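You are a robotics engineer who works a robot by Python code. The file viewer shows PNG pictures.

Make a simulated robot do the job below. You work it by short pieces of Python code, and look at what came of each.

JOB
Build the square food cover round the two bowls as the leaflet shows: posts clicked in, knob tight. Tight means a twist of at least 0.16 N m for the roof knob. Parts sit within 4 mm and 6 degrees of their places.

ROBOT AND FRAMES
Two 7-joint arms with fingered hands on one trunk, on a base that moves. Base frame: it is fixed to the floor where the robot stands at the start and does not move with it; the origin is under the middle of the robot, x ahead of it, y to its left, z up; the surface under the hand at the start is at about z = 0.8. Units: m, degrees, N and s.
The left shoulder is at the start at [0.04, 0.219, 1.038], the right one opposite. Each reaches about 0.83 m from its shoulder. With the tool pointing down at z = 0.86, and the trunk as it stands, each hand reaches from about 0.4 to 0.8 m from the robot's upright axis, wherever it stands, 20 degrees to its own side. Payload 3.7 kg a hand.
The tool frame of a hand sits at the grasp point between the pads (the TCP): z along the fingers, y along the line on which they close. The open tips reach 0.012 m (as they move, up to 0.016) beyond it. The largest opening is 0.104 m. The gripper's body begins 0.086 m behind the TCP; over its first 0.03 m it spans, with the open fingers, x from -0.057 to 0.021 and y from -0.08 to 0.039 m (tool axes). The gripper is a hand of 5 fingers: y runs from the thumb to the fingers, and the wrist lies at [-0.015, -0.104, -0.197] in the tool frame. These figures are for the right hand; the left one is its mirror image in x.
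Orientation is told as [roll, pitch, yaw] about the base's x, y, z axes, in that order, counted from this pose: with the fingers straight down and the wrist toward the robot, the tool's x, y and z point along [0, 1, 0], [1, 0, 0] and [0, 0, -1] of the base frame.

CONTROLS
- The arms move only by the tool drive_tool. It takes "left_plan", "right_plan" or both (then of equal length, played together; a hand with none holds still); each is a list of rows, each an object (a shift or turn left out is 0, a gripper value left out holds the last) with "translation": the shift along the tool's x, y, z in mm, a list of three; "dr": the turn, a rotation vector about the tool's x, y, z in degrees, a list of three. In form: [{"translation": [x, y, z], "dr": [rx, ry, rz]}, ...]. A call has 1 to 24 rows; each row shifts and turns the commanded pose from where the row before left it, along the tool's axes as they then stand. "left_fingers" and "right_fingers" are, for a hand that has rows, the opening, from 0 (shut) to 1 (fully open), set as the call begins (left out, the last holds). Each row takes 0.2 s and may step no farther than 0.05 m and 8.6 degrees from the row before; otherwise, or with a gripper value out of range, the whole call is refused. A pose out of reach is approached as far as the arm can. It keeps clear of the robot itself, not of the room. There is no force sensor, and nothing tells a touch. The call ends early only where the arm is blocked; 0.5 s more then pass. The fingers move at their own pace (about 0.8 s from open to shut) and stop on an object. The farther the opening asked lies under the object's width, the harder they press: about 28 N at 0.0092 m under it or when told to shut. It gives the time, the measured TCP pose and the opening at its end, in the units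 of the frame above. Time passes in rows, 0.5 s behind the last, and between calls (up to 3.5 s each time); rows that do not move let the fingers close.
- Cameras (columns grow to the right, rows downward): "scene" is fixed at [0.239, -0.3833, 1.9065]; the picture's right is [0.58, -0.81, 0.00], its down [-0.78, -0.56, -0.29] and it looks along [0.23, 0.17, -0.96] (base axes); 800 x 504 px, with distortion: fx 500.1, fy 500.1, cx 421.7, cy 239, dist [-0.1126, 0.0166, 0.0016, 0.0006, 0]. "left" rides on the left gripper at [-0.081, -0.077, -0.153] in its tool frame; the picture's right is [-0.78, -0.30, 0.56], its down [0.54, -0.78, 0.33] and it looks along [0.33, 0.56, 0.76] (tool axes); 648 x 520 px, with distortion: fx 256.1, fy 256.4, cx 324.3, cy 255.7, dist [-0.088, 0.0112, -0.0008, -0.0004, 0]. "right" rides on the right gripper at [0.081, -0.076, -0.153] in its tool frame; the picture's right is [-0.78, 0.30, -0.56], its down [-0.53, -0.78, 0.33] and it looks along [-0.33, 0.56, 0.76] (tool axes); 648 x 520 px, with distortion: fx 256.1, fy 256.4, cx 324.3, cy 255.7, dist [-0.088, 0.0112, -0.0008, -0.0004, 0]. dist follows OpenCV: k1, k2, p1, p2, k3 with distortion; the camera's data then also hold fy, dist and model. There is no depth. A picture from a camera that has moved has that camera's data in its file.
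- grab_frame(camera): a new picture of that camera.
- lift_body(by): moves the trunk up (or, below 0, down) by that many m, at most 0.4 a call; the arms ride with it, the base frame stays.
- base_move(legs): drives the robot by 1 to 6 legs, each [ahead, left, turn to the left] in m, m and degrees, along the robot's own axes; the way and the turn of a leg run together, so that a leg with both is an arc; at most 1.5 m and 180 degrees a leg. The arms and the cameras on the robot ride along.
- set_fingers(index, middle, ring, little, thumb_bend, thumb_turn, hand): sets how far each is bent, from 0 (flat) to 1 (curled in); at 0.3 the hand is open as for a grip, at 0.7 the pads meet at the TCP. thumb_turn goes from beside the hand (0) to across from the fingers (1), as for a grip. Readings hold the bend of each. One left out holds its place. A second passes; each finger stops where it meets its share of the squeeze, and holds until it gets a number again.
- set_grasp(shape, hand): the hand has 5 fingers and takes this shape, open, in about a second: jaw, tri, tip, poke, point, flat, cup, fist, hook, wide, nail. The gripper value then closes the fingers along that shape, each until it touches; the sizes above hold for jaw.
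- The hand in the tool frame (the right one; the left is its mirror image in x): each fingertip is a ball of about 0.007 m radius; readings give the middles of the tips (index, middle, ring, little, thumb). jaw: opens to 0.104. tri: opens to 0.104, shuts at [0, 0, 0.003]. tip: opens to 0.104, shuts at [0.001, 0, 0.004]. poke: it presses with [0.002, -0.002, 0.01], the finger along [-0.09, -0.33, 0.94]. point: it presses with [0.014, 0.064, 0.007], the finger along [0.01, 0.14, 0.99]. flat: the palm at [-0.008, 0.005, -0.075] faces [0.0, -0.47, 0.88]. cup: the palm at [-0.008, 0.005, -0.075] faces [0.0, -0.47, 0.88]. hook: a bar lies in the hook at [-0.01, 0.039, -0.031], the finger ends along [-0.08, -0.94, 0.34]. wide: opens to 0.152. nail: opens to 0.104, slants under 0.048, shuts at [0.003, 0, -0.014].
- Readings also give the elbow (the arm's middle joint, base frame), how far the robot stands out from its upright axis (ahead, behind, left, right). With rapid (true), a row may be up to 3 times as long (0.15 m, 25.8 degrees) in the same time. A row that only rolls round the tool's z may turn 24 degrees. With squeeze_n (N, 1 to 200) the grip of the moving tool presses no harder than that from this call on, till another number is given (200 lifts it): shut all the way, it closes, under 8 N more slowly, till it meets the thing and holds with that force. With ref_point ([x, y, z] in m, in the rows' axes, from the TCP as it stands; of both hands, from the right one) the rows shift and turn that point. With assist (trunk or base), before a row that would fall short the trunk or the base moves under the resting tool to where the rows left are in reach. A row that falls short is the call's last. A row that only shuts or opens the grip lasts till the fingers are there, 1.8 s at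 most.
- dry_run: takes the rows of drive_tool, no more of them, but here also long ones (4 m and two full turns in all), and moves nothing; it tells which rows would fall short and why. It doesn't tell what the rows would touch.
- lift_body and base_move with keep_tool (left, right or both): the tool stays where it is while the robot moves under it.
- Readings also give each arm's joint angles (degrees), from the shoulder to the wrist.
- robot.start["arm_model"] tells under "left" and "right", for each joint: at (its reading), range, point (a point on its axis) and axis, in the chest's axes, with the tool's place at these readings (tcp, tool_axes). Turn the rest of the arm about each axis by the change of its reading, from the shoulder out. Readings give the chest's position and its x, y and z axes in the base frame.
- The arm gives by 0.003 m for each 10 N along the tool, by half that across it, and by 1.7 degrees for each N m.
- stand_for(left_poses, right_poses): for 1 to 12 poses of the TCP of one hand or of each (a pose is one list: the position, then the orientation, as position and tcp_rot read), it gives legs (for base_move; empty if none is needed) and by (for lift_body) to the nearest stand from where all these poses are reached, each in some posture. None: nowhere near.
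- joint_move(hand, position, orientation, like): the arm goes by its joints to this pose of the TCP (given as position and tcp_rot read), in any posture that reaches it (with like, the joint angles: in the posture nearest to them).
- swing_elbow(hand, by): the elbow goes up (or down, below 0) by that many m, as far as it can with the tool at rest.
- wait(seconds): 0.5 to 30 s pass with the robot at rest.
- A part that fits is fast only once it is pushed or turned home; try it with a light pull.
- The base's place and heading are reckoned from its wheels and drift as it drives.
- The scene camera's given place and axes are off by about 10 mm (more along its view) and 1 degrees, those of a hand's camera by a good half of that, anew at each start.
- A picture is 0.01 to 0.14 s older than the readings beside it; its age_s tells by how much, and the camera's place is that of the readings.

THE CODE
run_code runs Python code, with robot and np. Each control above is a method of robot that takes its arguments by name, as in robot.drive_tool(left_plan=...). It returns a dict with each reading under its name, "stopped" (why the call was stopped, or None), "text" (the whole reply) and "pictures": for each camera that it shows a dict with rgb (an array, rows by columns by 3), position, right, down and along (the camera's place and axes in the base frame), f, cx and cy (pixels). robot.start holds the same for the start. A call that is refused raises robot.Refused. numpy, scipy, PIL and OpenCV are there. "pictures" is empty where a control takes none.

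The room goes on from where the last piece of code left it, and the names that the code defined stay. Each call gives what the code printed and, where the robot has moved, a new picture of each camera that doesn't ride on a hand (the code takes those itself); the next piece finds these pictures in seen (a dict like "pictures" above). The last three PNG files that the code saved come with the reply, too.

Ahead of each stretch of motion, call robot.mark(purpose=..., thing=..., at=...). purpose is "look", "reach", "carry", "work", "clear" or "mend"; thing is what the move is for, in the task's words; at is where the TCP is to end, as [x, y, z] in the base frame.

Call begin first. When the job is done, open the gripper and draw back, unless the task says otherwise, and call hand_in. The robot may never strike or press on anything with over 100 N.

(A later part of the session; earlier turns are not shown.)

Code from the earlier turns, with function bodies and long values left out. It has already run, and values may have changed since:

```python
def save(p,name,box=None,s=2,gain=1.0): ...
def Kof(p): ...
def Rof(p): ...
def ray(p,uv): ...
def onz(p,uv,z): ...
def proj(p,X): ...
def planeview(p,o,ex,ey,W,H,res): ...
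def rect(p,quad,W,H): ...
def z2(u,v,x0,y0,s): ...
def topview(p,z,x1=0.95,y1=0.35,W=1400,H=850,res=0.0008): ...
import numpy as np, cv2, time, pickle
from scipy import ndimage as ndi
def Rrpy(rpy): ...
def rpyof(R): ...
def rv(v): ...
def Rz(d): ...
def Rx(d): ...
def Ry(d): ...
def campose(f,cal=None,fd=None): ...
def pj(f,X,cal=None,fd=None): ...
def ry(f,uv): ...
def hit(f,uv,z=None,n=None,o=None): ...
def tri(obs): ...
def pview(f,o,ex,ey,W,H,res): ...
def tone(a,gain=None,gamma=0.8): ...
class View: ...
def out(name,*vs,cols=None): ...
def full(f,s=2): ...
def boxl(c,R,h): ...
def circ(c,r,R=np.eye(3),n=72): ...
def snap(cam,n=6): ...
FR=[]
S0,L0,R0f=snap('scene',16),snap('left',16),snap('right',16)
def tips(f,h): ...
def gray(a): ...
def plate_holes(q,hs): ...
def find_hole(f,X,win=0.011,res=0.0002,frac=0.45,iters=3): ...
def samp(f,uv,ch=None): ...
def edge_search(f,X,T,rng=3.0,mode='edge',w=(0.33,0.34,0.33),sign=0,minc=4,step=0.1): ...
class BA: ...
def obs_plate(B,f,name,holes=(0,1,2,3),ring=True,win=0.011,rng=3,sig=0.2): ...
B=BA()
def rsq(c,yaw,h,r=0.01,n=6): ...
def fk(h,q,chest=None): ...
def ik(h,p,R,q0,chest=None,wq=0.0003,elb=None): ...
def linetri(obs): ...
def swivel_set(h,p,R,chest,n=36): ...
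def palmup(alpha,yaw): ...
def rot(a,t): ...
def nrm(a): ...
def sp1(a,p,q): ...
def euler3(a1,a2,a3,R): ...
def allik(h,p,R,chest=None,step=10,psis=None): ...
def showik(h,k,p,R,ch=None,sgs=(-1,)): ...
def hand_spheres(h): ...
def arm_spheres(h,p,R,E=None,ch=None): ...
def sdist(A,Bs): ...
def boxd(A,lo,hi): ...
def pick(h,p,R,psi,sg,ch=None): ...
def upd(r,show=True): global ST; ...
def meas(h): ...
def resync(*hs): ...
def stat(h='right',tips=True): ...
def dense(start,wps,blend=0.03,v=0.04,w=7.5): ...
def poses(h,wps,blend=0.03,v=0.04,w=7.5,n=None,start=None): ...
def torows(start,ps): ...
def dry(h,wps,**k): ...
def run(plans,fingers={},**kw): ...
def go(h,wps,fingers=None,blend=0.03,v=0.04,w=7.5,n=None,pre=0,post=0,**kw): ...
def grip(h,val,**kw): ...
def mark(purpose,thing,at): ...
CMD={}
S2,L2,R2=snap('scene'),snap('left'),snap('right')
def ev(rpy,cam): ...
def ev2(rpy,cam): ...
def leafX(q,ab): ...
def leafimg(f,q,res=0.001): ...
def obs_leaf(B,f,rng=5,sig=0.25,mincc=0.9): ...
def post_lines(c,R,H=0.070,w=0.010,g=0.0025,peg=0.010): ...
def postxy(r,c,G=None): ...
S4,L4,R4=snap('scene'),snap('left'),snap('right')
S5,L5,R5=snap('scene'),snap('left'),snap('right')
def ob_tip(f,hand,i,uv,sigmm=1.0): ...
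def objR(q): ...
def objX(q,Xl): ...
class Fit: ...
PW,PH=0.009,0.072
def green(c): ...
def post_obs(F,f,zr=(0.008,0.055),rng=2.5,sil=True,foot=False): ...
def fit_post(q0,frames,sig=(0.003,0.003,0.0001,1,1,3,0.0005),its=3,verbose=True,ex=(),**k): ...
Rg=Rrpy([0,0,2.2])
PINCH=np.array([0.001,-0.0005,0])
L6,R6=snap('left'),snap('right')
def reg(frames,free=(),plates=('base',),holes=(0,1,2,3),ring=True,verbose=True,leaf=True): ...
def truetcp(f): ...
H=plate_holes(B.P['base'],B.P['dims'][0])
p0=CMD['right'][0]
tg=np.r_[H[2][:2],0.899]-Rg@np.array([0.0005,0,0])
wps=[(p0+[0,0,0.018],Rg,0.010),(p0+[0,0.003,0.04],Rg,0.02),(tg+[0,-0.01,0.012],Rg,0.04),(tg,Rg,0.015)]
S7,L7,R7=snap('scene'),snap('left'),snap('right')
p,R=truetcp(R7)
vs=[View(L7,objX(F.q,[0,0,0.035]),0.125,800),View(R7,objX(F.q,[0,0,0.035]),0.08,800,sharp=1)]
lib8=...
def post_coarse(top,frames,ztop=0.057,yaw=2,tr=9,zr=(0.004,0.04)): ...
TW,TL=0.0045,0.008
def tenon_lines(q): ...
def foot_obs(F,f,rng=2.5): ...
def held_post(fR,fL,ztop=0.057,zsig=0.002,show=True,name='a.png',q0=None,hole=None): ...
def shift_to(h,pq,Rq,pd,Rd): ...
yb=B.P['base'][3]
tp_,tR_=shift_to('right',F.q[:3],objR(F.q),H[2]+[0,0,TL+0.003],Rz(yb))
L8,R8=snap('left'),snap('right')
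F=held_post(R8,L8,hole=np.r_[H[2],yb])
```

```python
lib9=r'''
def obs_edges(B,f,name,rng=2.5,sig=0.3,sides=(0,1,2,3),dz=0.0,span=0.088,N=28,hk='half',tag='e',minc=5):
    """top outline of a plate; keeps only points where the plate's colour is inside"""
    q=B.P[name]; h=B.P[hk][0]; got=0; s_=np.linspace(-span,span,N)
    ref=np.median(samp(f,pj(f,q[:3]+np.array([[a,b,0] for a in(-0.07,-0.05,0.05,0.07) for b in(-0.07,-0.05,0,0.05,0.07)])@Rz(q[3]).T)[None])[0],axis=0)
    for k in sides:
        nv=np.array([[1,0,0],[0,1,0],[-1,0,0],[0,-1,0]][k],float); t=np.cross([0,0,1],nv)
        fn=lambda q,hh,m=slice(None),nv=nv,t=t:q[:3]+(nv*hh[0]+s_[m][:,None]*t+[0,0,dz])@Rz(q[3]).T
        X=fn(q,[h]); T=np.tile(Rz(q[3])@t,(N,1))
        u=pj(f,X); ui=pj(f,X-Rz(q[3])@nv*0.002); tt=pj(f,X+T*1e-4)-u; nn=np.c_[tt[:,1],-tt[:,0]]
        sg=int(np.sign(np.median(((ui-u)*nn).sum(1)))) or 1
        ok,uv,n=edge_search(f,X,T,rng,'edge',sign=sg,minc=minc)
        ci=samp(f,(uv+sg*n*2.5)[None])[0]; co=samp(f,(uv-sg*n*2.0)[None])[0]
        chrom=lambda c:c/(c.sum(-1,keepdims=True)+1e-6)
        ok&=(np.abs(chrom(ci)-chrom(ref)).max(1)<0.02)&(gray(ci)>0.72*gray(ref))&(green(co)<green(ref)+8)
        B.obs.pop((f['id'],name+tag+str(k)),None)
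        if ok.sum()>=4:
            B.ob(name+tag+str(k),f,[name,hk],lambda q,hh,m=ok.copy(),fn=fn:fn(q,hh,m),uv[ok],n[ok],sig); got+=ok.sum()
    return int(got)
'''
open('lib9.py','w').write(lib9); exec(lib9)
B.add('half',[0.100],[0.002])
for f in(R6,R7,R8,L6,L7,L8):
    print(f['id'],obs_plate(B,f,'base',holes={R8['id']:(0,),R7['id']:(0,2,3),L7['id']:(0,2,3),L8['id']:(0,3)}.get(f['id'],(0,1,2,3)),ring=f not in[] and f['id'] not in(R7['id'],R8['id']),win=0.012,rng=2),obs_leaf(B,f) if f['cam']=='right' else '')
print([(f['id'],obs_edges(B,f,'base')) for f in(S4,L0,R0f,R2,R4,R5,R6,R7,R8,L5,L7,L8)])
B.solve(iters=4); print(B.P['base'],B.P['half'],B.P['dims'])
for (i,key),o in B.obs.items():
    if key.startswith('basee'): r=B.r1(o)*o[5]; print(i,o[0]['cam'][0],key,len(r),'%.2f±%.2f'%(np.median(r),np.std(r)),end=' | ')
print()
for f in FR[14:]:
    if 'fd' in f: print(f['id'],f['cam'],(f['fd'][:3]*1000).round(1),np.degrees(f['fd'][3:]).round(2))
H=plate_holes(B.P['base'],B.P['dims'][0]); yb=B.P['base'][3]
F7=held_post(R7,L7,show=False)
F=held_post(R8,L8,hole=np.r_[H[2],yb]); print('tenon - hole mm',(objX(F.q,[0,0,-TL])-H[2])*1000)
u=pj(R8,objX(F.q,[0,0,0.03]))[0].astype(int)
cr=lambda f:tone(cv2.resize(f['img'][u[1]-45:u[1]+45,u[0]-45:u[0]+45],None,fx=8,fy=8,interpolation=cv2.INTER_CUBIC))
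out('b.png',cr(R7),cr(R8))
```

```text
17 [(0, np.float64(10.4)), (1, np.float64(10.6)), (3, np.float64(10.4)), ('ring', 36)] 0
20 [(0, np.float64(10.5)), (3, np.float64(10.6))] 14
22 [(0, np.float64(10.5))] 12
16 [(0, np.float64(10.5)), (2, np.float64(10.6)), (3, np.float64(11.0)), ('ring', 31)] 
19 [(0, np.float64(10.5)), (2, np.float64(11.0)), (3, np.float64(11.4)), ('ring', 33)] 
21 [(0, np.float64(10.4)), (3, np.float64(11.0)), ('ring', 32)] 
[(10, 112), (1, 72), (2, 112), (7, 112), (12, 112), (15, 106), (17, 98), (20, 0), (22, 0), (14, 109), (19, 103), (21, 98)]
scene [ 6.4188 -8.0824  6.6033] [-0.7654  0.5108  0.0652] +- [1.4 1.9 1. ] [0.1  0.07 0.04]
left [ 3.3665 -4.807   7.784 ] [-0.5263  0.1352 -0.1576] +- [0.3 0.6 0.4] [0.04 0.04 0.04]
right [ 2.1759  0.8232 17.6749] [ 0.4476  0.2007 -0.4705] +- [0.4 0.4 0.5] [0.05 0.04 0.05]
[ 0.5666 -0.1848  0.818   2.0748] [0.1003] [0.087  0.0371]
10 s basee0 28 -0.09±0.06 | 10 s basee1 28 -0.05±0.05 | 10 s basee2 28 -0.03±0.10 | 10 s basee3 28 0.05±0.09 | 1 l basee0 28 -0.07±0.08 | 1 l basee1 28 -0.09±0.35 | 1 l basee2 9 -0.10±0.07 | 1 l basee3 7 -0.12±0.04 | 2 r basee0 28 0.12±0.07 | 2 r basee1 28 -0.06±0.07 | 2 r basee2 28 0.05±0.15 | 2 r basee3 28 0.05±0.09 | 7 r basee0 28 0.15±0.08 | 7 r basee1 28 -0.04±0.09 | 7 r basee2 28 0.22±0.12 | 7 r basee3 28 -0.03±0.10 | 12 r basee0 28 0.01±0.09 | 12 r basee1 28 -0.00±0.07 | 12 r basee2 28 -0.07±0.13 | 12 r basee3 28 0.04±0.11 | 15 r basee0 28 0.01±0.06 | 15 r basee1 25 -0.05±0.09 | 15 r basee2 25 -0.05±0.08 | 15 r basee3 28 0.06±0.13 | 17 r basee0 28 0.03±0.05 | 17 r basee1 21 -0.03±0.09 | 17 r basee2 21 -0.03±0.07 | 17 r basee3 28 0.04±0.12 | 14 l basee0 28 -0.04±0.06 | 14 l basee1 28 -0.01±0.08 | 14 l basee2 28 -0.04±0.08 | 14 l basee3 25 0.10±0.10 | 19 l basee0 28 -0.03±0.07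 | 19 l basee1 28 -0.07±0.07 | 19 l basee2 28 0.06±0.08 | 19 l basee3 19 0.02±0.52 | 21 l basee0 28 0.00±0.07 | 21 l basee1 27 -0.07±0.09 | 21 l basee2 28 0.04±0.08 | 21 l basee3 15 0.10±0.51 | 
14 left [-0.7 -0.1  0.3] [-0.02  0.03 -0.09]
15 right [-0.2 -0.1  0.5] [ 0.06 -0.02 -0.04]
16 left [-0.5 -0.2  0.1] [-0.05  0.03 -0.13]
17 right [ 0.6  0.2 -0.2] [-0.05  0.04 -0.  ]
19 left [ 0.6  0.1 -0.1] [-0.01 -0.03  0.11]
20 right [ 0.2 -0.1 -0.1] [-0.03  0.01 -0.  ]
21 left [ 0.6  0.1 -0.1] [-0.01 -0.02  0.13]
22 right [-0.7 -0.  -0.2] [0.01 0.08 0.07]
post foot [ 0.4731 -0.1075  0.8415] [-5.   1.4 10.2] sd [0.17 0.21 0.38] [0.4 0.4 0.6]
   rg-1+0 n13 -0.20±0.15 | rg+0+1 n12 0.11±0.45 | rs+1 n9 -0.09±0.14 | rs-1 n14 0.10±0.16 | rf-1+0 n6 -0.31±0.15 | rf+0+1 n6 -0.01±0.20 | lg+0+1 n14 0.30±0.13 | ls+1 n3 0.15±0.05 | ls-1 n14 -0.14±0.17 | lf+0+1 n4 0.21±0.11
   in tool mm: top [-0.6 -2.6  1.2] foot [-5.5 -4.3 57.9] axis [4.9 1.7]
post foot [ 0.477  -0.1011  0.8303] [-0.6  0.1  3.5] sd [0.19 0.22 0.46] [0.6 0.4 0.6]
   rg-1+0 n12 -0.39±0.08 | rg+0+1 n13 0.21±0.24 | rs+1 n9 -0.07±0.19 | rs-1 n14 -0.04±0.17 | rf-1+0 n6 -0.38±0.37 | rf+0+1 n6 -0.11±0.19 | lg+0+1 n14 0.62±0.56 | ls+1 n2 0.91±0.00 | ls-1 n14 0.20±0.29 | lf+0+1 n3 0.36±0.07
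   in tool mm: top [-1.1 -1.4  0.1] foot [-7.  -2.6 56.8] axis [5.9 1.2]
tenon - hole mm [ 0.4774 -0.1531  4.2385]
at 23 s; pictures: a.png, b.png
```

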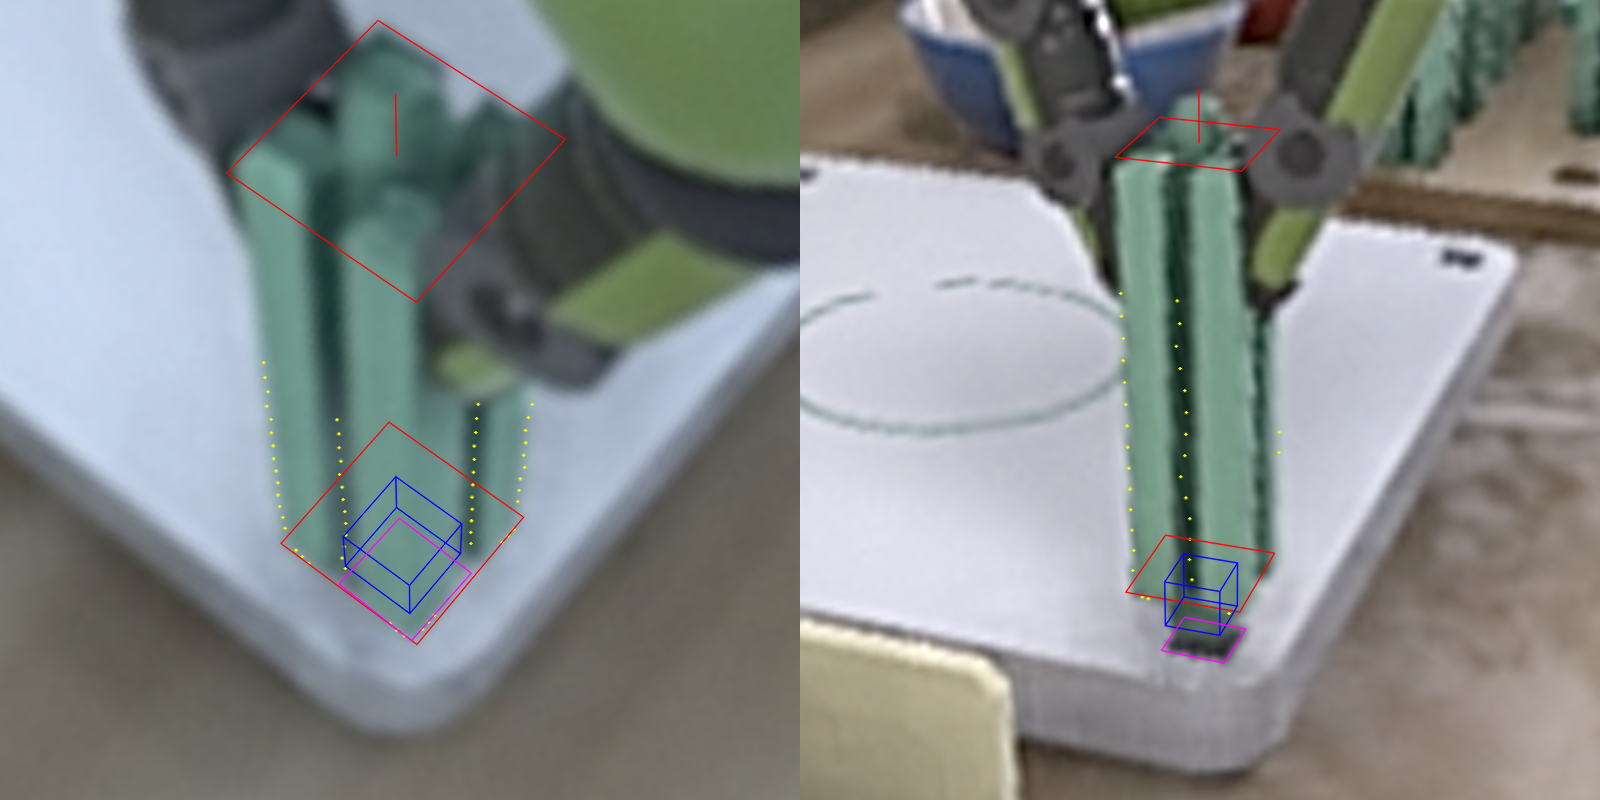

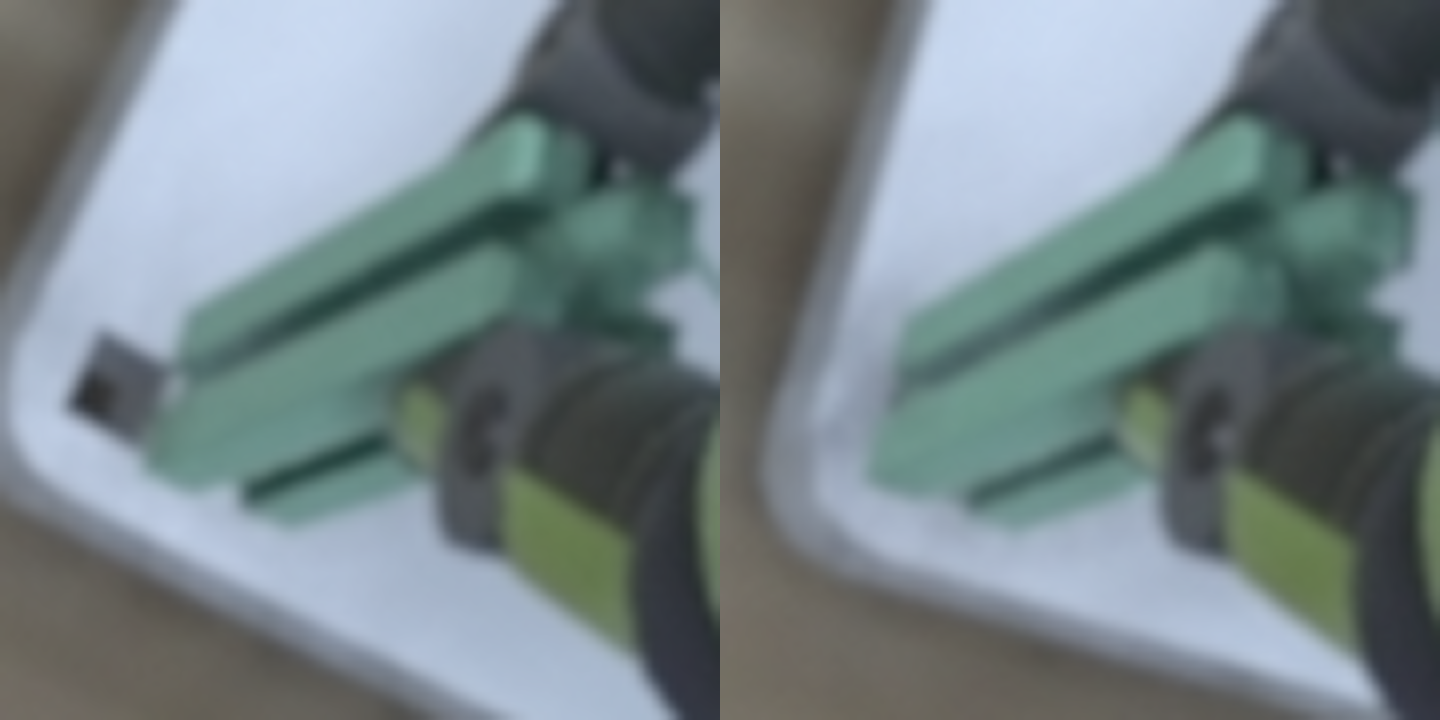

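```python
lib9=lib9.replace("""ref=np.median(samp(f,pj(f,q[:3]+np.array([[a,b,0] for a in(-0.07,-0.05,0.05,0.07) for b in(-0.07,-0.05,0,0.05,0.07)])@Rz(q[3]).T)[None])[0],axis=0)""",
"""cs=samp(f,pj(f,q[:3]+np.array([[a,b,0] for a in np.linspace(-.09,.09,13) for b in np.linspace(-.09,.09,13)])@Rz(q[3]).T)[None])[0]; ref=np.median(cs[gray(cs)>0.88*np.percentile(gray(cs),95)],axis=0)""")
lib9+=r'''
def post_obs2(F,f,k0,zr,rng):
    q=F.q; pos=campose(f)[0]; R=objR(q); zs=np.linspace(*zr,14); ax=np.tile(R[:,2],(len(zs),1)); tt=(zs-zr[0])/(zr[1]-zr[0])
    d=R.T@(pos-objX(q,[0,0,0.035])); dh=nrm([d[0],d[1],0])
    def mk(c,ok,k): 
        return lambda q:objX(q,c*(PW+q[k]*(1-tt[ok])+q[k+1]*tt[ok])[:,None]+np.c_[0*zs,0*zs,zs][ok])
    al=np.ones(len(zs),bool)
    for nv in([1,0,0],[-1,0,0],[0,1,0],[0,-1,0]):
        nv=np.array(nv,float)
        if nv@dh>0.42:
            ok,uv,n=edge_search(f,mk(nv,al,k0)(q),ax,rng,'ridge',sign=1,minc=2)
            col=samp(f,(uv+n*2.5)[None])[0]; col2=samp(f,(uv-n*2.5)[None])[0]; ok&=(green(col)>6)&(green(col2)>6)
            F.add('g%+d%+d'%(nv[0],nv[1]),f,mk(nv,ok,k0),uv[ok],n[ok],0.45)
    side=np.cross([0,0,1],dh)
    for sg in(1,-1):
        c=np.sign(side*sg); X=mk(c,al,k0+2)(q); u=pj(f,X); t_=pj(f,X+ax*1e-4)-u
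        s_=int(np.sign(np.median(((pj(f,objX(q,np.c_[0*zs,0*zs,zs]))-u)*np.c_[t_[:,1],-t_[:,0]]).sum(1))))
        ok,uv,n=edge_search(f,X,ax,rng,'edge',w=(-0.6,1,-0.4),sign=s_,minc=3)
        ok&=(green(samp(f,(uv-s_*n*2.5)[None])[0])<6)&(green(samp(f,(uv+s_*n*1.5)[None])[0])>10)
        F.add('s%+d'%sg,f,mk(c,ok,k0+2),uv[ok],n[ok],0.45)
def held_post(fR,fL,ztop=0.057,zsig=0.001,show=True,name='a.png',q0=None,hole=None,rep=True):
    p,R=truetcp(fR); fs=[fR]+([fL] if fL is not None else [])
    if q0 is None: q0=post_coarse(p+R@[0.0005,-0.0005,0],fs,ztop,rpyof(R)[2])
    F=Fit(np.r_[q0[:6],np.zeros(8)],[0.003,0.003,zsig,3,3,6]+[0.0005]*8)
    for it in range(4):
        F.o=[]
        for i,f in enumerate(fs):
            post_obs2(F,f,6+4*i,(0.003,0.05) if f is fL else (0.004,0.042),3 if it<2 else 1.8)
            if it>0: foot_obs(F,f,3 if it==1 else 2)
        F.solve()
    print('post foot',F.q[:3],F.q[3:6].round(1),'sd',(F.sd[:3]*1000).round(2),F.sd[3:6].round(1),'dw',(F.q[6:]*1000).round(1))
    if rep: F.report()
    print('   in tool mm: top',(R.T@(objX(F.q,[0,0,ztop])-p)*1000).round(1),'foot',(R.T@(F.q[:3]-p)*1000).round(1),'axis',np.degrees(R.T@objR(F.q)[:,2])[:2].round(1))
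    if hole is not None: print('   tenon - hole mm',((objX(F.q,[0,0,-TL])-hole[:3])*1000).round(2),'yaw %.1f'%(F.q[5]-hole[3]))
    if show:
        vs=[View(f,objX(F.q,[0,0,0.03]),0.12 if f is fL else 0.075,800,sharp=0.7) for f in fs]
        for v in vs:
            F.draw(v).lines(post_lines(F.q[:3],objR(F.q),H=PH,w=PW,peg=0.008)[4:]).lines(tenon_lines(F.q),(0,0,255))
            if hole is not None: v.line(rsq(hole[:3],hole[3],0.00525,0.0001,2),(255,0,255))
        out(name,*vs)
    return F
'''
open('lib9.py','w').write(lib9); exec(lib9)
print([(f['id'],obs_edges(B,f,'base')) for f in(R7,R8)])
B.solve(iters=3); print(B.P['base']); B.report([R7['id'],R8['id']])
for f in FR[19:]:
    if 'fd' in f: print(f['id'],f['cam'],(f['fd'][:3]*1000).round(1),np.degrees(f['fd'][3:]).round(2))
H=plate_holes(B.P['base'],B.P['dims'][0]); yb=B.P['base'][3]
F7=held_post(R7,L7,name='b.png',hole=np.r_[H[2],yb])
F=held_post(R8,L8,hole=np.r_[H[2],yb])
```

```text
[(20, 74), (22, 62)]
scene [ 6.0577 -8.0537  7.261 ] [-0.7561  0.5357  0.1121] +- [1.4 1.9 0.9] [0.1  0.07 0.04]
left [ 3.589  -5.1745  7.966 ] [-0.539   0.129  -0.1371] +- [0.3 0.6 0.4] [0.04 0.04 0.04]
right [ 1.9095  0.6733 17.5948] [ 0.4084  0.2592 -0.4176] +- [0.4 0.4 0.5] [0.04 0.04 0.04]
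[ 0.5667 -0.1849  0.8182  2.0278]
(20, 'right') {'baseh': (4, 0.24), 'leaf': (28, 0.05), 'basee0': (13, 0.11), 'basee1': (28, 0.21), 'basee2': (28, 0.1), 'basee3': (5, 0.11)}
(22, 'right') {'baseh': (2, 0.25), 'leaf': (24, 0.07), 'basee0': (16, 0.16), 'basee1': (27, 0.12), 'basee2': (19, 0.13)}
19 left [ 0.5  0.1 -0.1] [-0.01 -0.02  0.1 ]
20 right [ 0.5 -0.  -0.1] [-0.07 -0.01 -0.03]
21 left [ 0.6  0.1 -0.1] [-0.01 -0.02  0.12]
22 right [-1.4  0.2 -0.1] [-0.01  0.04  0.  ]
post foot [ 0.4732 -0.1072  0.8419] [-5.5  0.7  9.6] sd [0.18 0.21 0.37] [0.6 0.5 0.6] dw [-0.2 -0.4 -0.4 -0.4 -0.4 -0.1 -0.4  0.1]
   rg-1+0 n12 -0.09±0.12 | rg+0+1 n12 -0.01±0.13 | rs+1 n9 -0.00±0.20 | rs-1 n14 -0.01±0.15 | rf-1+0 n6 -0.30±0.20 | rf+0+1 n6 0.04±0.19 | lg+0+1 n14 0.20±0.20 | ls+1 n1 0.02±0.00 | ls-1 n14 0.01±0.12 | lf+0+1 n4 0.22±0.04
   in tool mm: top [ 0.1 -3.3  0.7] foot [-5.3 -4.4 57.4] axis [5.4 1.1]
   tenon - hole mm [-3.62 -6.93 15.75] yaw 7.6
post foot [ 0.4764 -0.1009  0.8303] [0.6 0.9 2.7] sd [0.18 0.21 0.39] [0.8 0.7 0.6] dw [-0.1 -0.3 -0.4 -0.3 -0.6  0.1 -0.5 -0. ]
   rg-1+0 n11 0.00±0.06 | rg+0+1 n13 0.04±0.21 | rs+1 n9 -0.04±0.14 | rs-1 n14 -0.04±0.13 | rf-1+0 n6 -0.13±0.25 | rf+0+1 n6 0.02±0.17 | lg+0+1 n14 0.25±0.45 | ls-1 n14 -0.00±0.08 | lf+0+1 n4 0.18±0.16
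   in tool mm: top [-2.2 -0.2  0.1] foot [-7.  -2.4 56.9] axis [4.8 2.2]
   tenon - hole mm [-0.47  0.24  4.05] yaw 0.7
at 23 s; pictures: b.png, a.png
```

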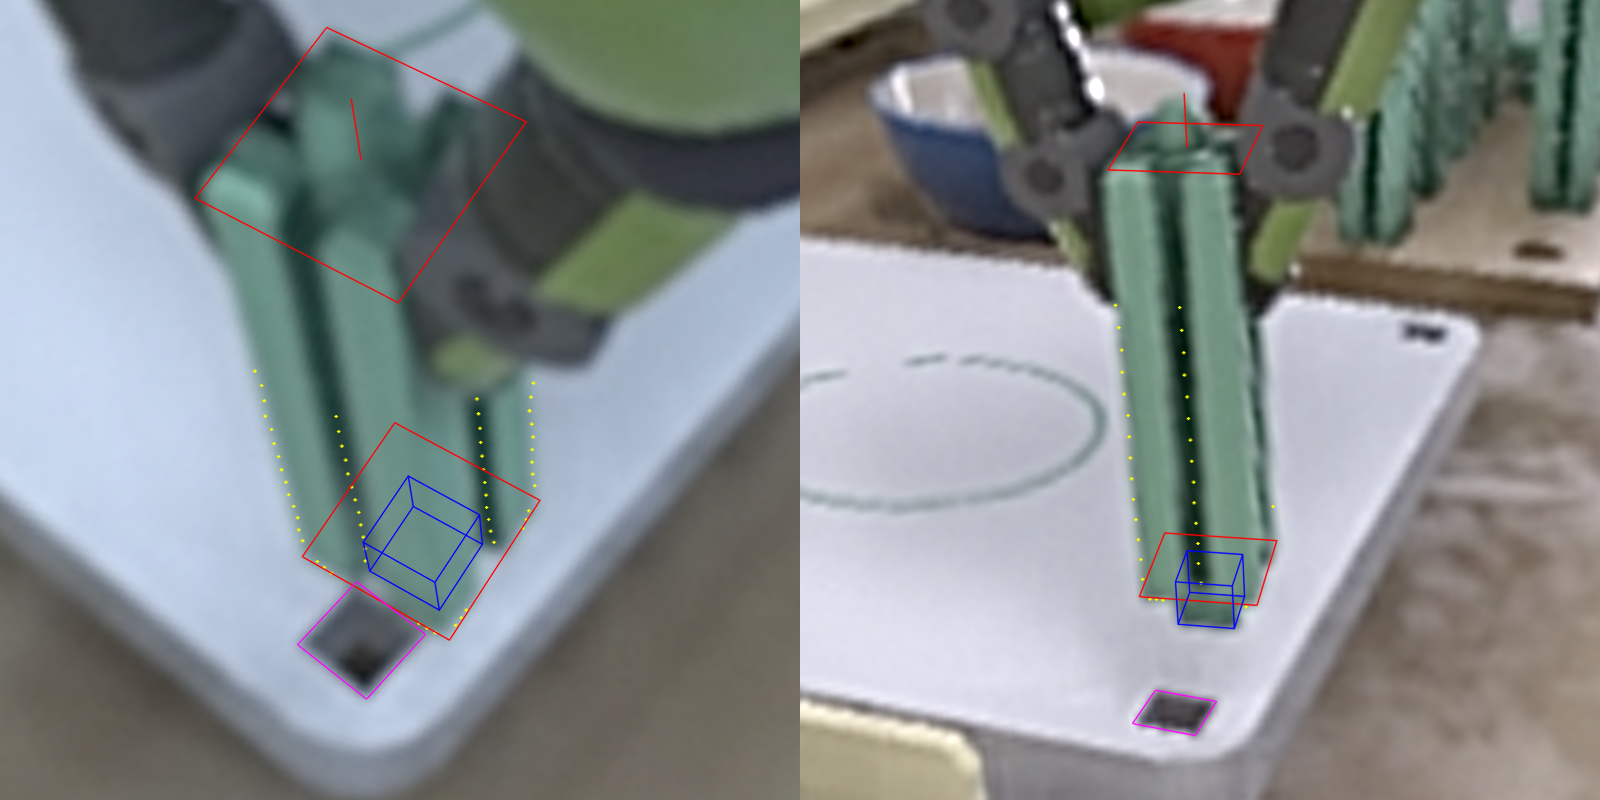

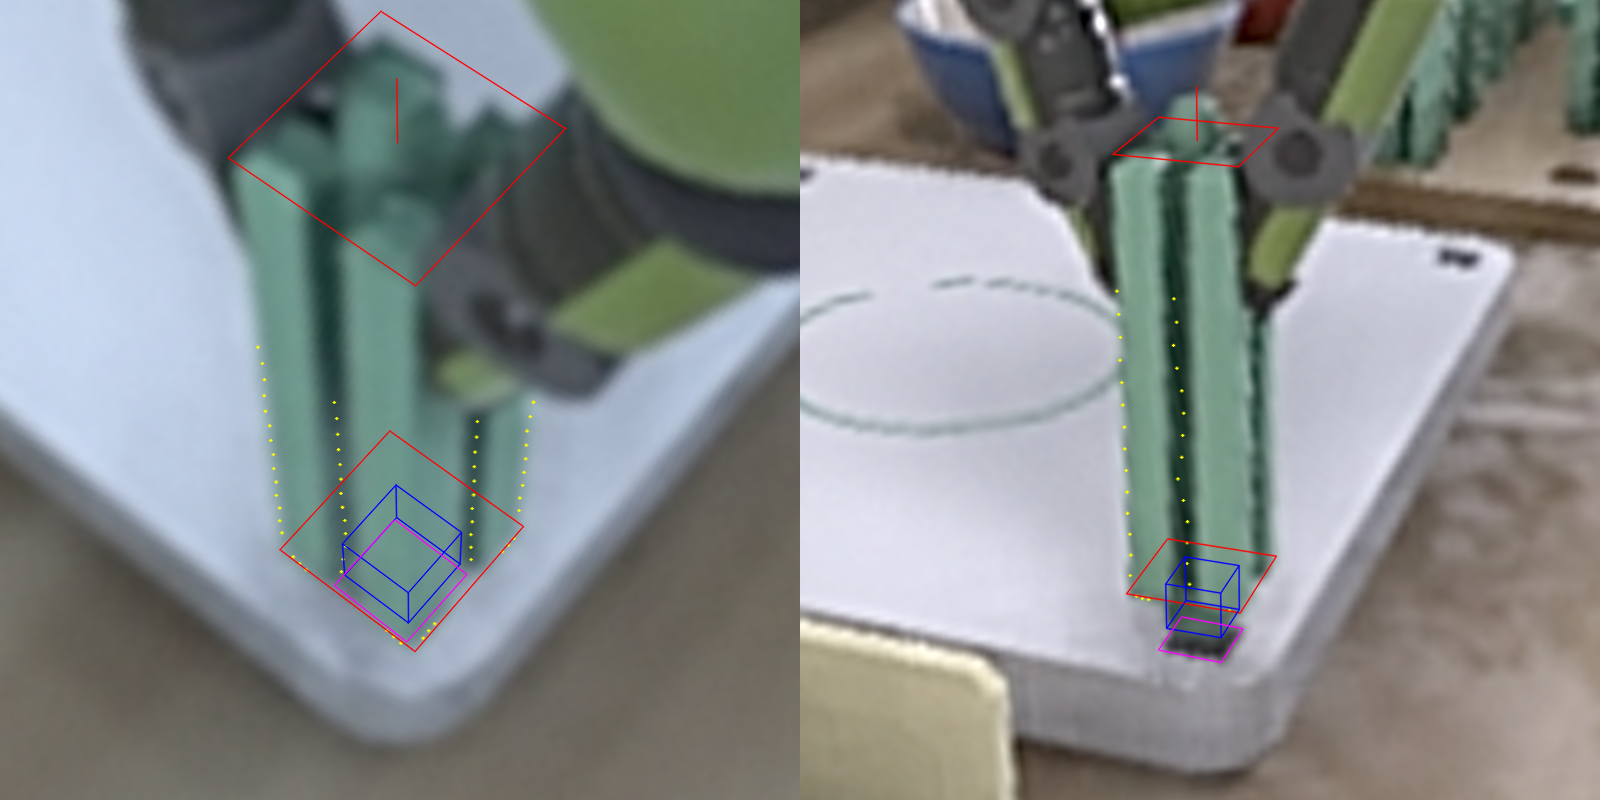

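```python
p0,Rc_=CMD['right']
mark('work','click the first post into the near left hole',p0+[0,0,-0.016])
go('right',[(p0+[0.0003,-0.0001,-0.0085],Rc_)],n=3); stat()
L9,R9=snap('left'),snap('right')
def reg(frames,free=(),plates=('base',),holes=(0,1,2,3),ring=True,verbose=True,leaf=True,edges=True,sides=(0,1,2,3),dz=0.0002):
    b=BA(); b.warm=True
    for k in B.P:
        if not k.startswith('fd'): b.P[k]=B.P[k].copy()
    for k in free: b.pri[k]=(b.P[k].copy(),np.array([0.01,0.01,dz,3]))
    fix=[k for k in b.P if k not in free]
    for it in range(3):
        got=[]
        for f in frames:
            g=[]
            for nm in plates:
                g+=obs_plate(b,f,nm,holes=holes,ring=ring,win=0.013,rng=3 if it==0 else 2)
                if edges: g.append(('e',obs_edges(b,f,nm,rng=3.5 if it==0 else 2,sides=sides)))
            if leaf and f['cam']=='right': g.append(('leaf',obs_leaf(b,f)))
            got.append(g)
        b.solve(iters=2,fix=fix,verbose=False)
    for k in free: B.P[k]=b.P[k].copy()
    if verbose:
        for f,g in zip(frames,got): print(f['id'],f['cam'],[x[0] if not isinstance(x[0],str) else x for x in g],'fd',None if 'fd' not in f else ((f['fd'][:3]*1000).round(1),np.degrees(f['fd'][3:]).round(2)))
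        for k in free: print(k,B.P[k])
    return b
b=reg([R9,L9],holes=(0,3))
F=held_post(R9,L9,hole=np.r_[H[2],yb],q0=F.q[:6]+[0,0,-0.008,0,0,0])
```

```text
right t=23.6 [ 0.4808 -0.1003  0.8783] [5.1, -1.5, -6.0] err mm [1.9 0.2 0.3] deg [-0.13 -0.09 -0.02] gap 0.0044 elb [0.2541, -0.3711, 0.9695] q [37, 40, -50, 130, 23, -95, 68] chest [0.0518, 0.0387, 1.1627]
   bend [0.7, 1.0, 1.0, 1.0, 0.68, 1.0] tips [[4.9, 6.5, 4.9], [-9.1, -2.2, -58.4], [-24.0, -4.3, -65.9], [-37.2, -6.6, -69.9], [-0.1, -8.5, 1.7]]
24 right [0, ('e', 59), ('leaf', 10)] fd (array([1.1, 0.6, 0.6]), array([ 0.01, -0.2 ,  0.1 ]))
23 left [0, 3, ('ring', 25), ('e', 94)] fd (array([ 0.6,  0.1, -0.1]), array([-0.01, -0.02,  0.1 ]))
post foot [ 0.4769 -0.1012  0.8212] [-1.  -0.5  6.2] sd [0.17 0.2  0.34] [0.7 0.6 0.7] dw [-0.1 -0.5 -0.3 -0.3 -0.6 -0.1 -0.4  0.3]
   rg-1+0 n10 -0.12±0.07 | rg+0+1 n13 0.01±0.30 | rs+1 n7 0.01±0.05 | rs-1 n14 0.05±0.10 | rf-1+0 n6 -0.23±0.12 | rf+0+1 n6 -0.01±0.14 | lg+0+1 n14 0.23±0.25 | ls-1 n14 0.03±0.17 | lf+0+1 n6 0.18±0.16
   in tool mm: top [-1.1 -5.5  0.5] foot [-7.1 -6.5 57.1] axis [6.1 1.1]
   tenon - hole mm [ 0.2  -0.23 -5.02] yaw 4.2
at 24 s; pictures: scene, a.png
```

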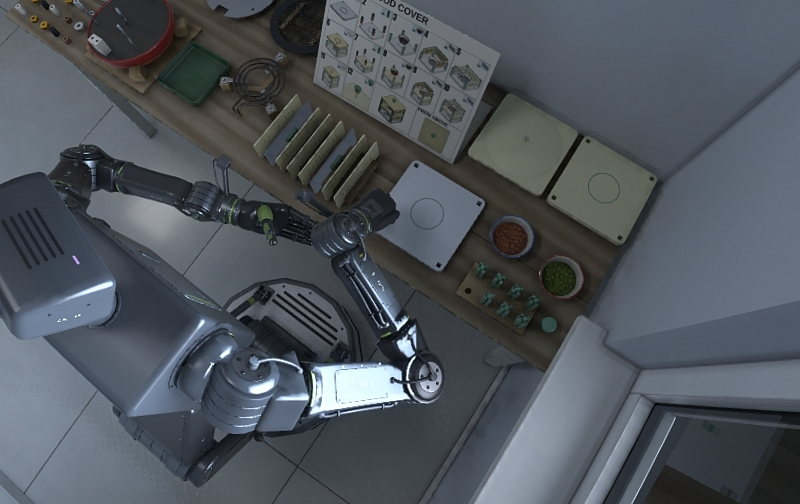

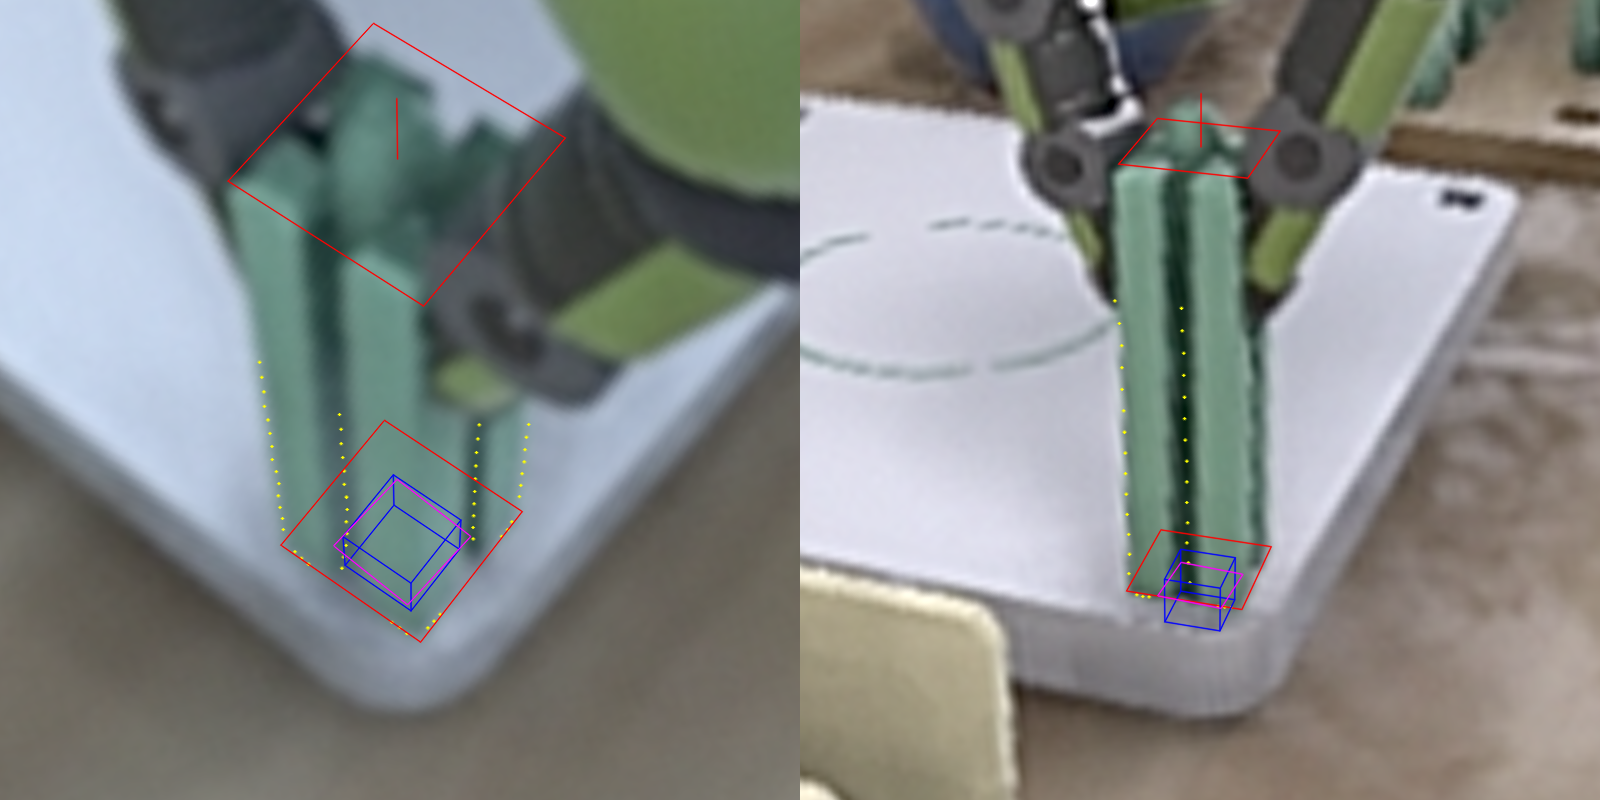

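```python
p0,Rc_=CMD['right']
go('right',[(p0+[-0.0005,0,-0.009],Rc_)],n=3); stat()
L10,R10=snap('left'),snap('right')
b=reg([L10],holes=(0,3))
out('a.png',View(L9,H[2]+[0,0,0.035],0.11,800,sharp=0.7).lines(post_lines(H[2],Rz(yb),H=PH,w=PW,peg=0.008)[4:]),View(L10,H[2]+[0,0,0.035],0.11,800,sharp=0.7).lines(post_lines(H[2],Rz(yb),H=PH,w=PW,peg=0.008)[4:]))
```

```text
right t=24.7 [ 0.4799 -0.1003  0.876 ] [5.3, -1.8, -5.9] err mm [1.5 0.2 7. ] deg [ 0.03 -0.41  0.08] gap 0.0037 elb [0.2501, -0.371, 0.9688] q [37, 40, -51, 129, 22, -94, 68] chest [0.0504, 0.0388, 1.1624]
   bend [0.7, 1.0, 1.0, 1.0, 0.68, 1.0] tips [[1.6, 5.5, 4.0], [-9.1, -2.2, -58.4], [-24.0, -4.3, -65.9], [-37.2, -6.6, -69.9], [-0.9, -8.5, 2.0]]
25 left [0, 3, ('ring', 21), ('e', 93)] fd (array([-0.6,  1. , -0.9]), array([0.09, 0.05, 0.08]))
at 25 s; pictures: scene, a.png
```

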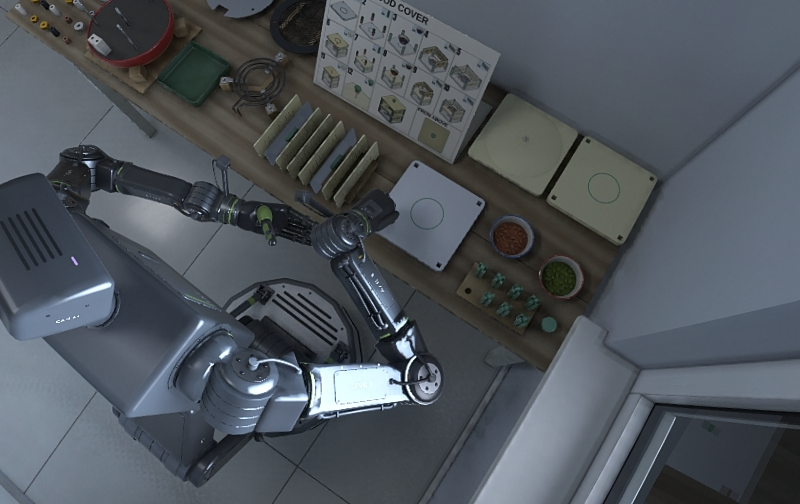

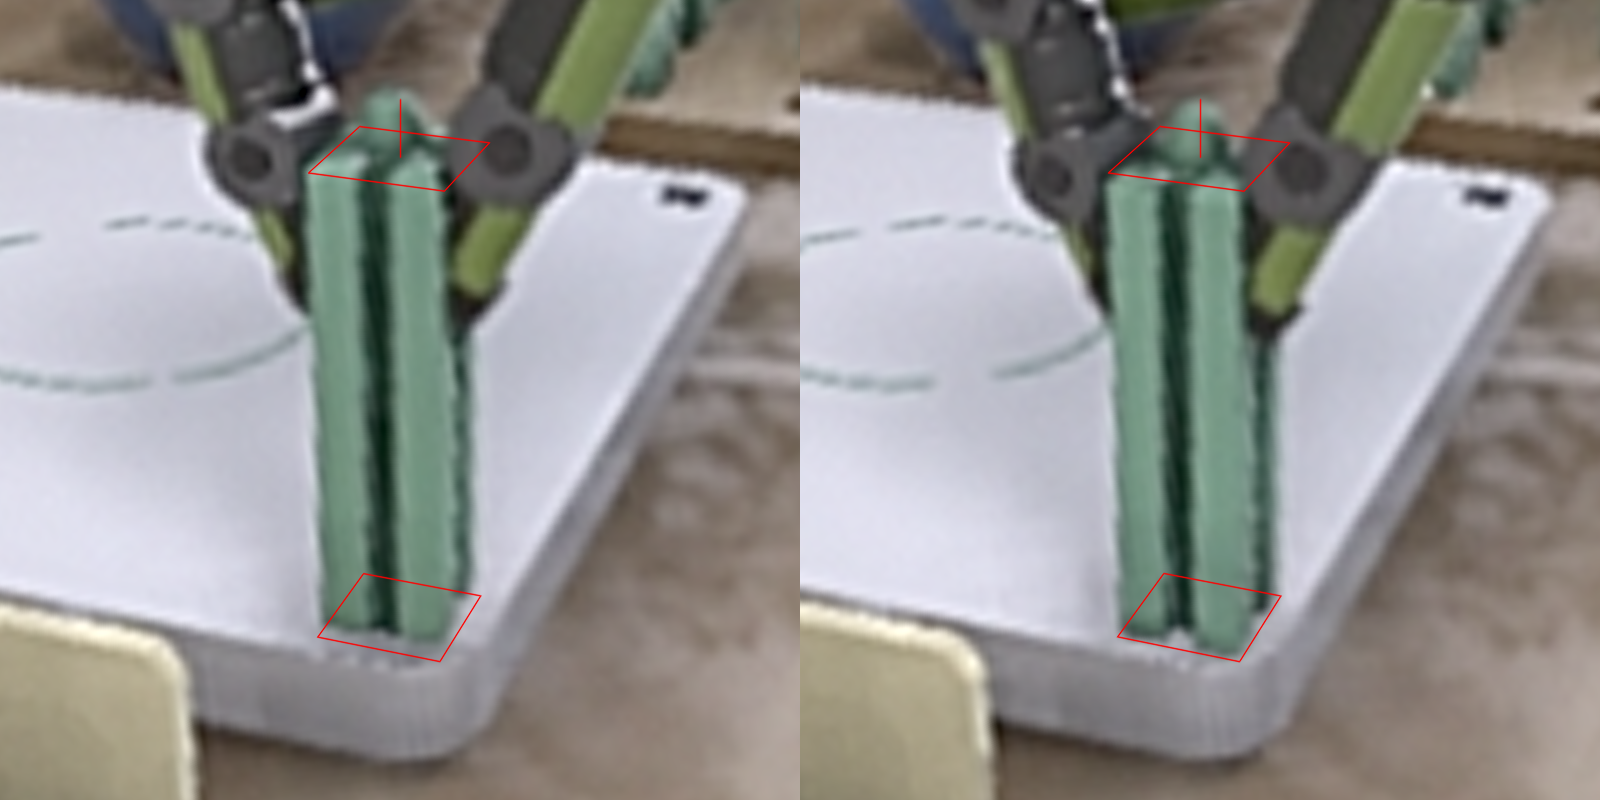

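```python
p0,Rc_=CMD['right']
go('right',[(p0+[0,0,0.010],Rc_)],n=2); stat()
L11=snap('left'); L11['fd']=L9['fd'].copy()
out('a.png',View(L10,H[2]+[0,0,0.025],0.11,800,sharp=0.7).lines(post_lines(H[2],Rz(yb),H=PH,w=PW,peg=0.008)[4:]).line(rsq(B.P['base'][:3],yb,0.1003)),View(L11,H[2]+[0,0,0.025],0.11,800,sharp=0.7).lines(post_lines(H[2],Rz(yb),H=PH,w=PW,peg=0.008)[4:]).line(rsq(B.P['base'][:3],yb,0.1003)))
print(L9['pn'],L10['pn'],L11['pn'])
```

```text
right t=25.6 [ 0.4787 -0.1001  0.8782] [5.2, -1.4, -5.8] err mm [ 0.3  0.4 -0.8] deg [-0.02 -0.01  0.18] gap 0.0026 elb [0.2529, -0.3715, 0.966] q [37, 40, -50, 130, 23, -95, 68] chest [0.0515, 0.0395, 1.1624]
   bend [0.7, 1.0, 1.0, 1.0, 0.68, 1.0] tips [[1.6, 5.5, 4.0], [-9.1, -2.2, -58.4], [-24.0, -4.3, -65.9], [-37.2, -6.6, -69.9], [-2.0, -9.2, 2.2]]
[0.3682 0.1602 0.9933] [0.3682 0.1591 0.9939] [0.3708 0.16   0.9921]
at 26 s; pictures: scene, a.png
```

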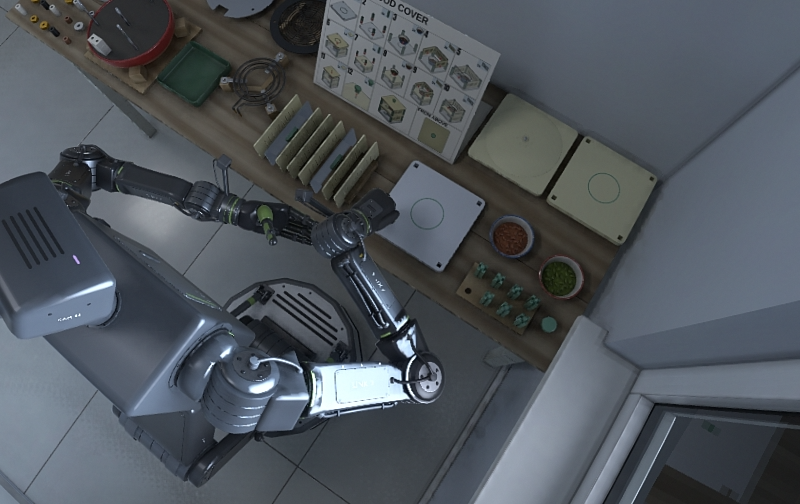

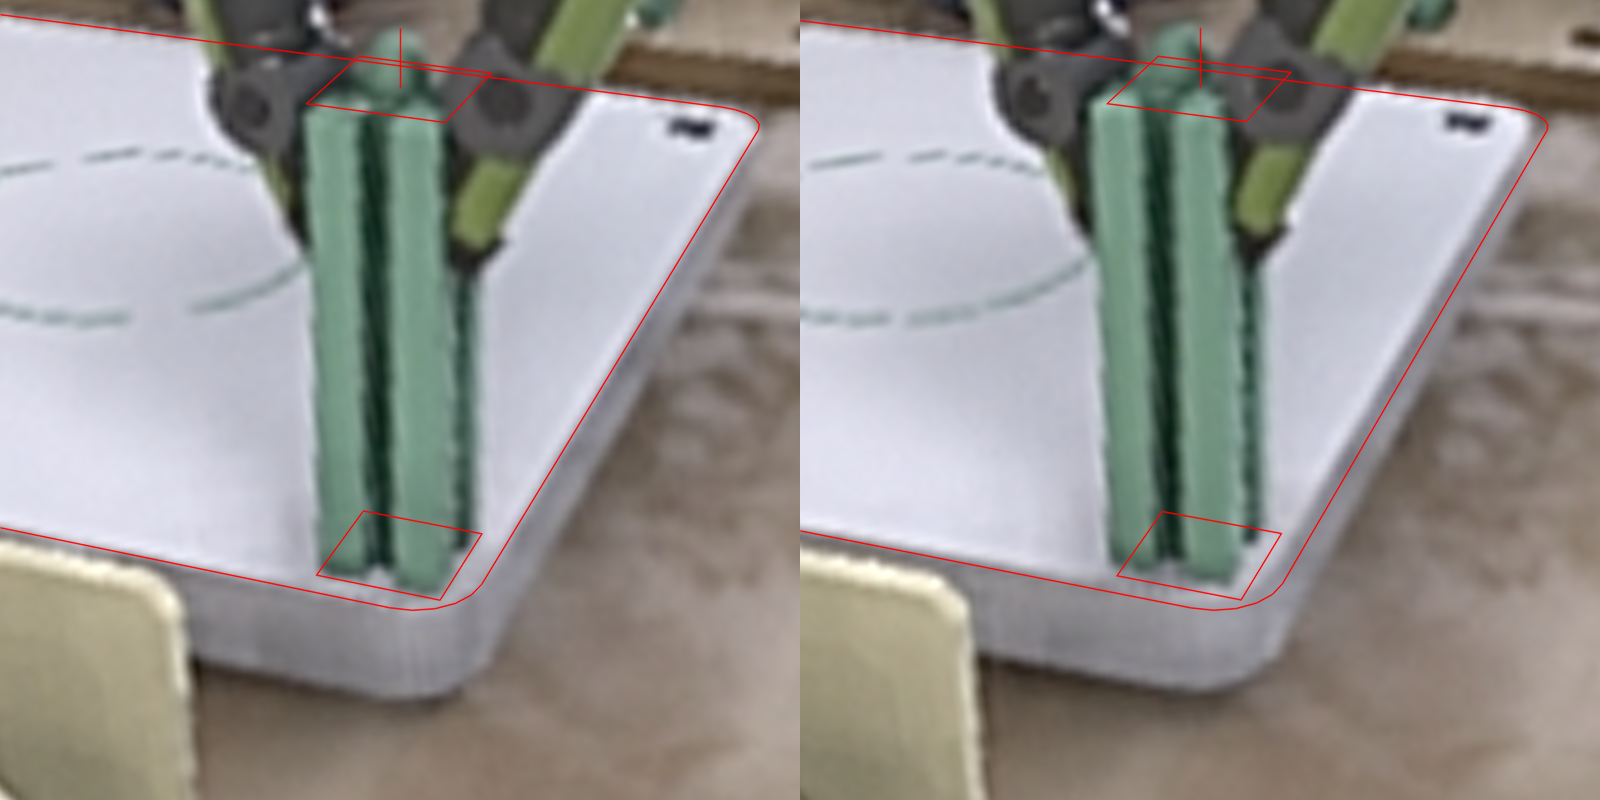

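```python
def shift(fa,fb,X,hw=10):
    u=pj(fa,X)[0]; x,y=int(round(u[0])),int(round(u[1]))
    A=gray(fa['img'])[y-hw:y+hw+1,x-hw:x+hw+1].copy(); G=gray(fb['img'])
    M=np.array([[1,0,x-hw],[0,1,y-hw]],np.float32)
    cc,M=cv2.findTransformECC(A,G,M,cv2.MOTION_TRANSLATION,(3,100,1e-6),None,1)
    return (M[:,2]-[x-hw,y-hw]).round(2),round(cc,3)
for nm,X in[('wall corner',[0.466,-0.002,0.873]),('wall foot',[0.466,-0.002,0.808]),('plate corner low',[0.465,-0.089,0.802]),('post foot',H[2]+[0,0,0.003]),('rack posts',[0.52,-0.36,0.82]),('FL hole',H[0]),('NR hole',H[3])]:
    print(nm,shift(L10,L11,X,8),shift(L9,L10,X,8))
print('1 mm up at post =',pj(L10,H[2]+[0,0,0.001])-pj(L10,H[2]))
```

```text
wall corner (array([0.36, 0.81]), 0.89) (array([ 0.15, -0.96]), 0.987)
wall foot (array([-0.01,  0.23]), 0.95) (array([ 0.31, -0.69]), 0.975)
plate corner low (array([1.01, 1.78]), 0.956) (array([-0.05, -0.82]), 0.99)
post foot (array([1.04, 1.84]), 0.923) (array([-0.39, -0.95]), 0.888)
rack posts (array([1.67, 1.21]), 0.898) (array([-0.75, -0.62]), 0.728)
FL hole (array([-0.01,  1.2 ]), 0.996) (array([-0.2 , -0.38]), 0.995)
NR hole (array([0.9 , 0.57]), 0.988) (array([-0.06, -0.46]), 0.996)
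1 mm up at post = [[0.711  0.0968]]
at 26 s; pictures: none, as the robot has not moved
```

```python
FDP=0.0008
for k in B.pri:
    if k.startswith('fd') and int(k[2:])>4: B.pri[k]=(np.zeros(6),np.array([FDP]*3+[np.radians(0.1)]*3))
for key in[(R7['id'],'basee1'),(R7['id'],'basee2'),(R8['id'],'basee1'),(R8['id'],'basee2')]: B.obs.pop(key,None)
B.solve(iters=3,verbose=False)
p0,Rc_=CMD['right']
mark('clear','first post',p0+[0,0,0.04])
go('right',[(p0+[0,0,-0.002],Rc_)],n=1)
Rg=Rrpy([0,0,2.1]); pB=postxy(1,0)
tg=np.r_[pB[:2],0.871]-Rg@PINCH+[0,-0.0006,0]
grip('right',0.29); 
mark('reach','second post',tg)
wps=[(p0+[0,-0.002,0.04],Rc_,0.02),(tg+[0,0.03,0.055],Rg,0.045),(tg+[0,0,0.028],Rg,0.02)]
go('right',wps,blend=[0.015,0.02]); stat()
S12,L12,R12=snap('scene'),snap('left'),snap('right')
b=reg([S12,R12,L12],free=('base',),holes=(0,1,3))
F=fit_post(np.r_[pB,0,0,2],[R12,L12],sig=(0.003,0.003,0.0001,0.3,0.3,2,0.0005),zr=(0.008,0.055))
H=plate_holes(B.P['base'],B.P['dims'][0]); yb=B.P['base'][3]
Fp=fit_post(np.r_[H[2],0,0,yb],[R12,L12]); print(H[2])
out('a.png',View(L12,H[2]+[0,0,0.035],0.11,800,sharp=0.7).lines(post_lines(H[2],Rz(yb),H=PH,w=PW,peg=0.008)[4:]),F.draw(View(R12,pB+[0,0,0.06],0.1,800,sharp=0.7)).ball(tips(R12,'right')[[0,4]]))
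```

```text
right t=30.4 [ 0.5175 -0.3594  0.899 ] [0.1, -0.1, 2.0] err mm [-1.2  0.   0. ] deg [ 0.1 -0.1 -0.1] gap 0.0325 elb [0.1404, -0.4919, 1.101] q [27, 78, -31, 110, 61, -56, 29] chest [0.0513, 0.0377, 1.1645]
   bend [0.58, 0.93, 0.95, 0.96, 0.57, 1.0] tips [[-0.6, 23.1, 4.0], [-7.6, -4.0, -46.8], [-25.3, -7.8, -56.4], [-36.3, -9.6, -62.2], [-0.1, -22.7, 3.2]]
28 scene [('e', 4)] fd None
30 right [('e', 0), ('leaf', 0)] fd None
29 left [('e', 4)] fd (array([0.2, 0. , 0. ]), array([-0., -0.,  0.]))
base [ 0.5628 -0.1847  0.8186  9.6832]
post [ 0.5162 -0.3585  0.8113] [-0.1  0.3  2.8] dw -0.16 sd [0.85 2.88 0.1 ] [0.3 0.3 1.6]
   lg+0+1 n14 0.03±0.35 | ls+1 n7 -0.06±0.13
post [ 0.4625 -0.1136  0.8186] [0.  0.  9.7] dw 0.00 sd [3.  3.  0.1] [1. 1. 3.]
   
[ 0.4625 -0.1136  0.8186]
at 30 s; pictures: scene, a.png
```

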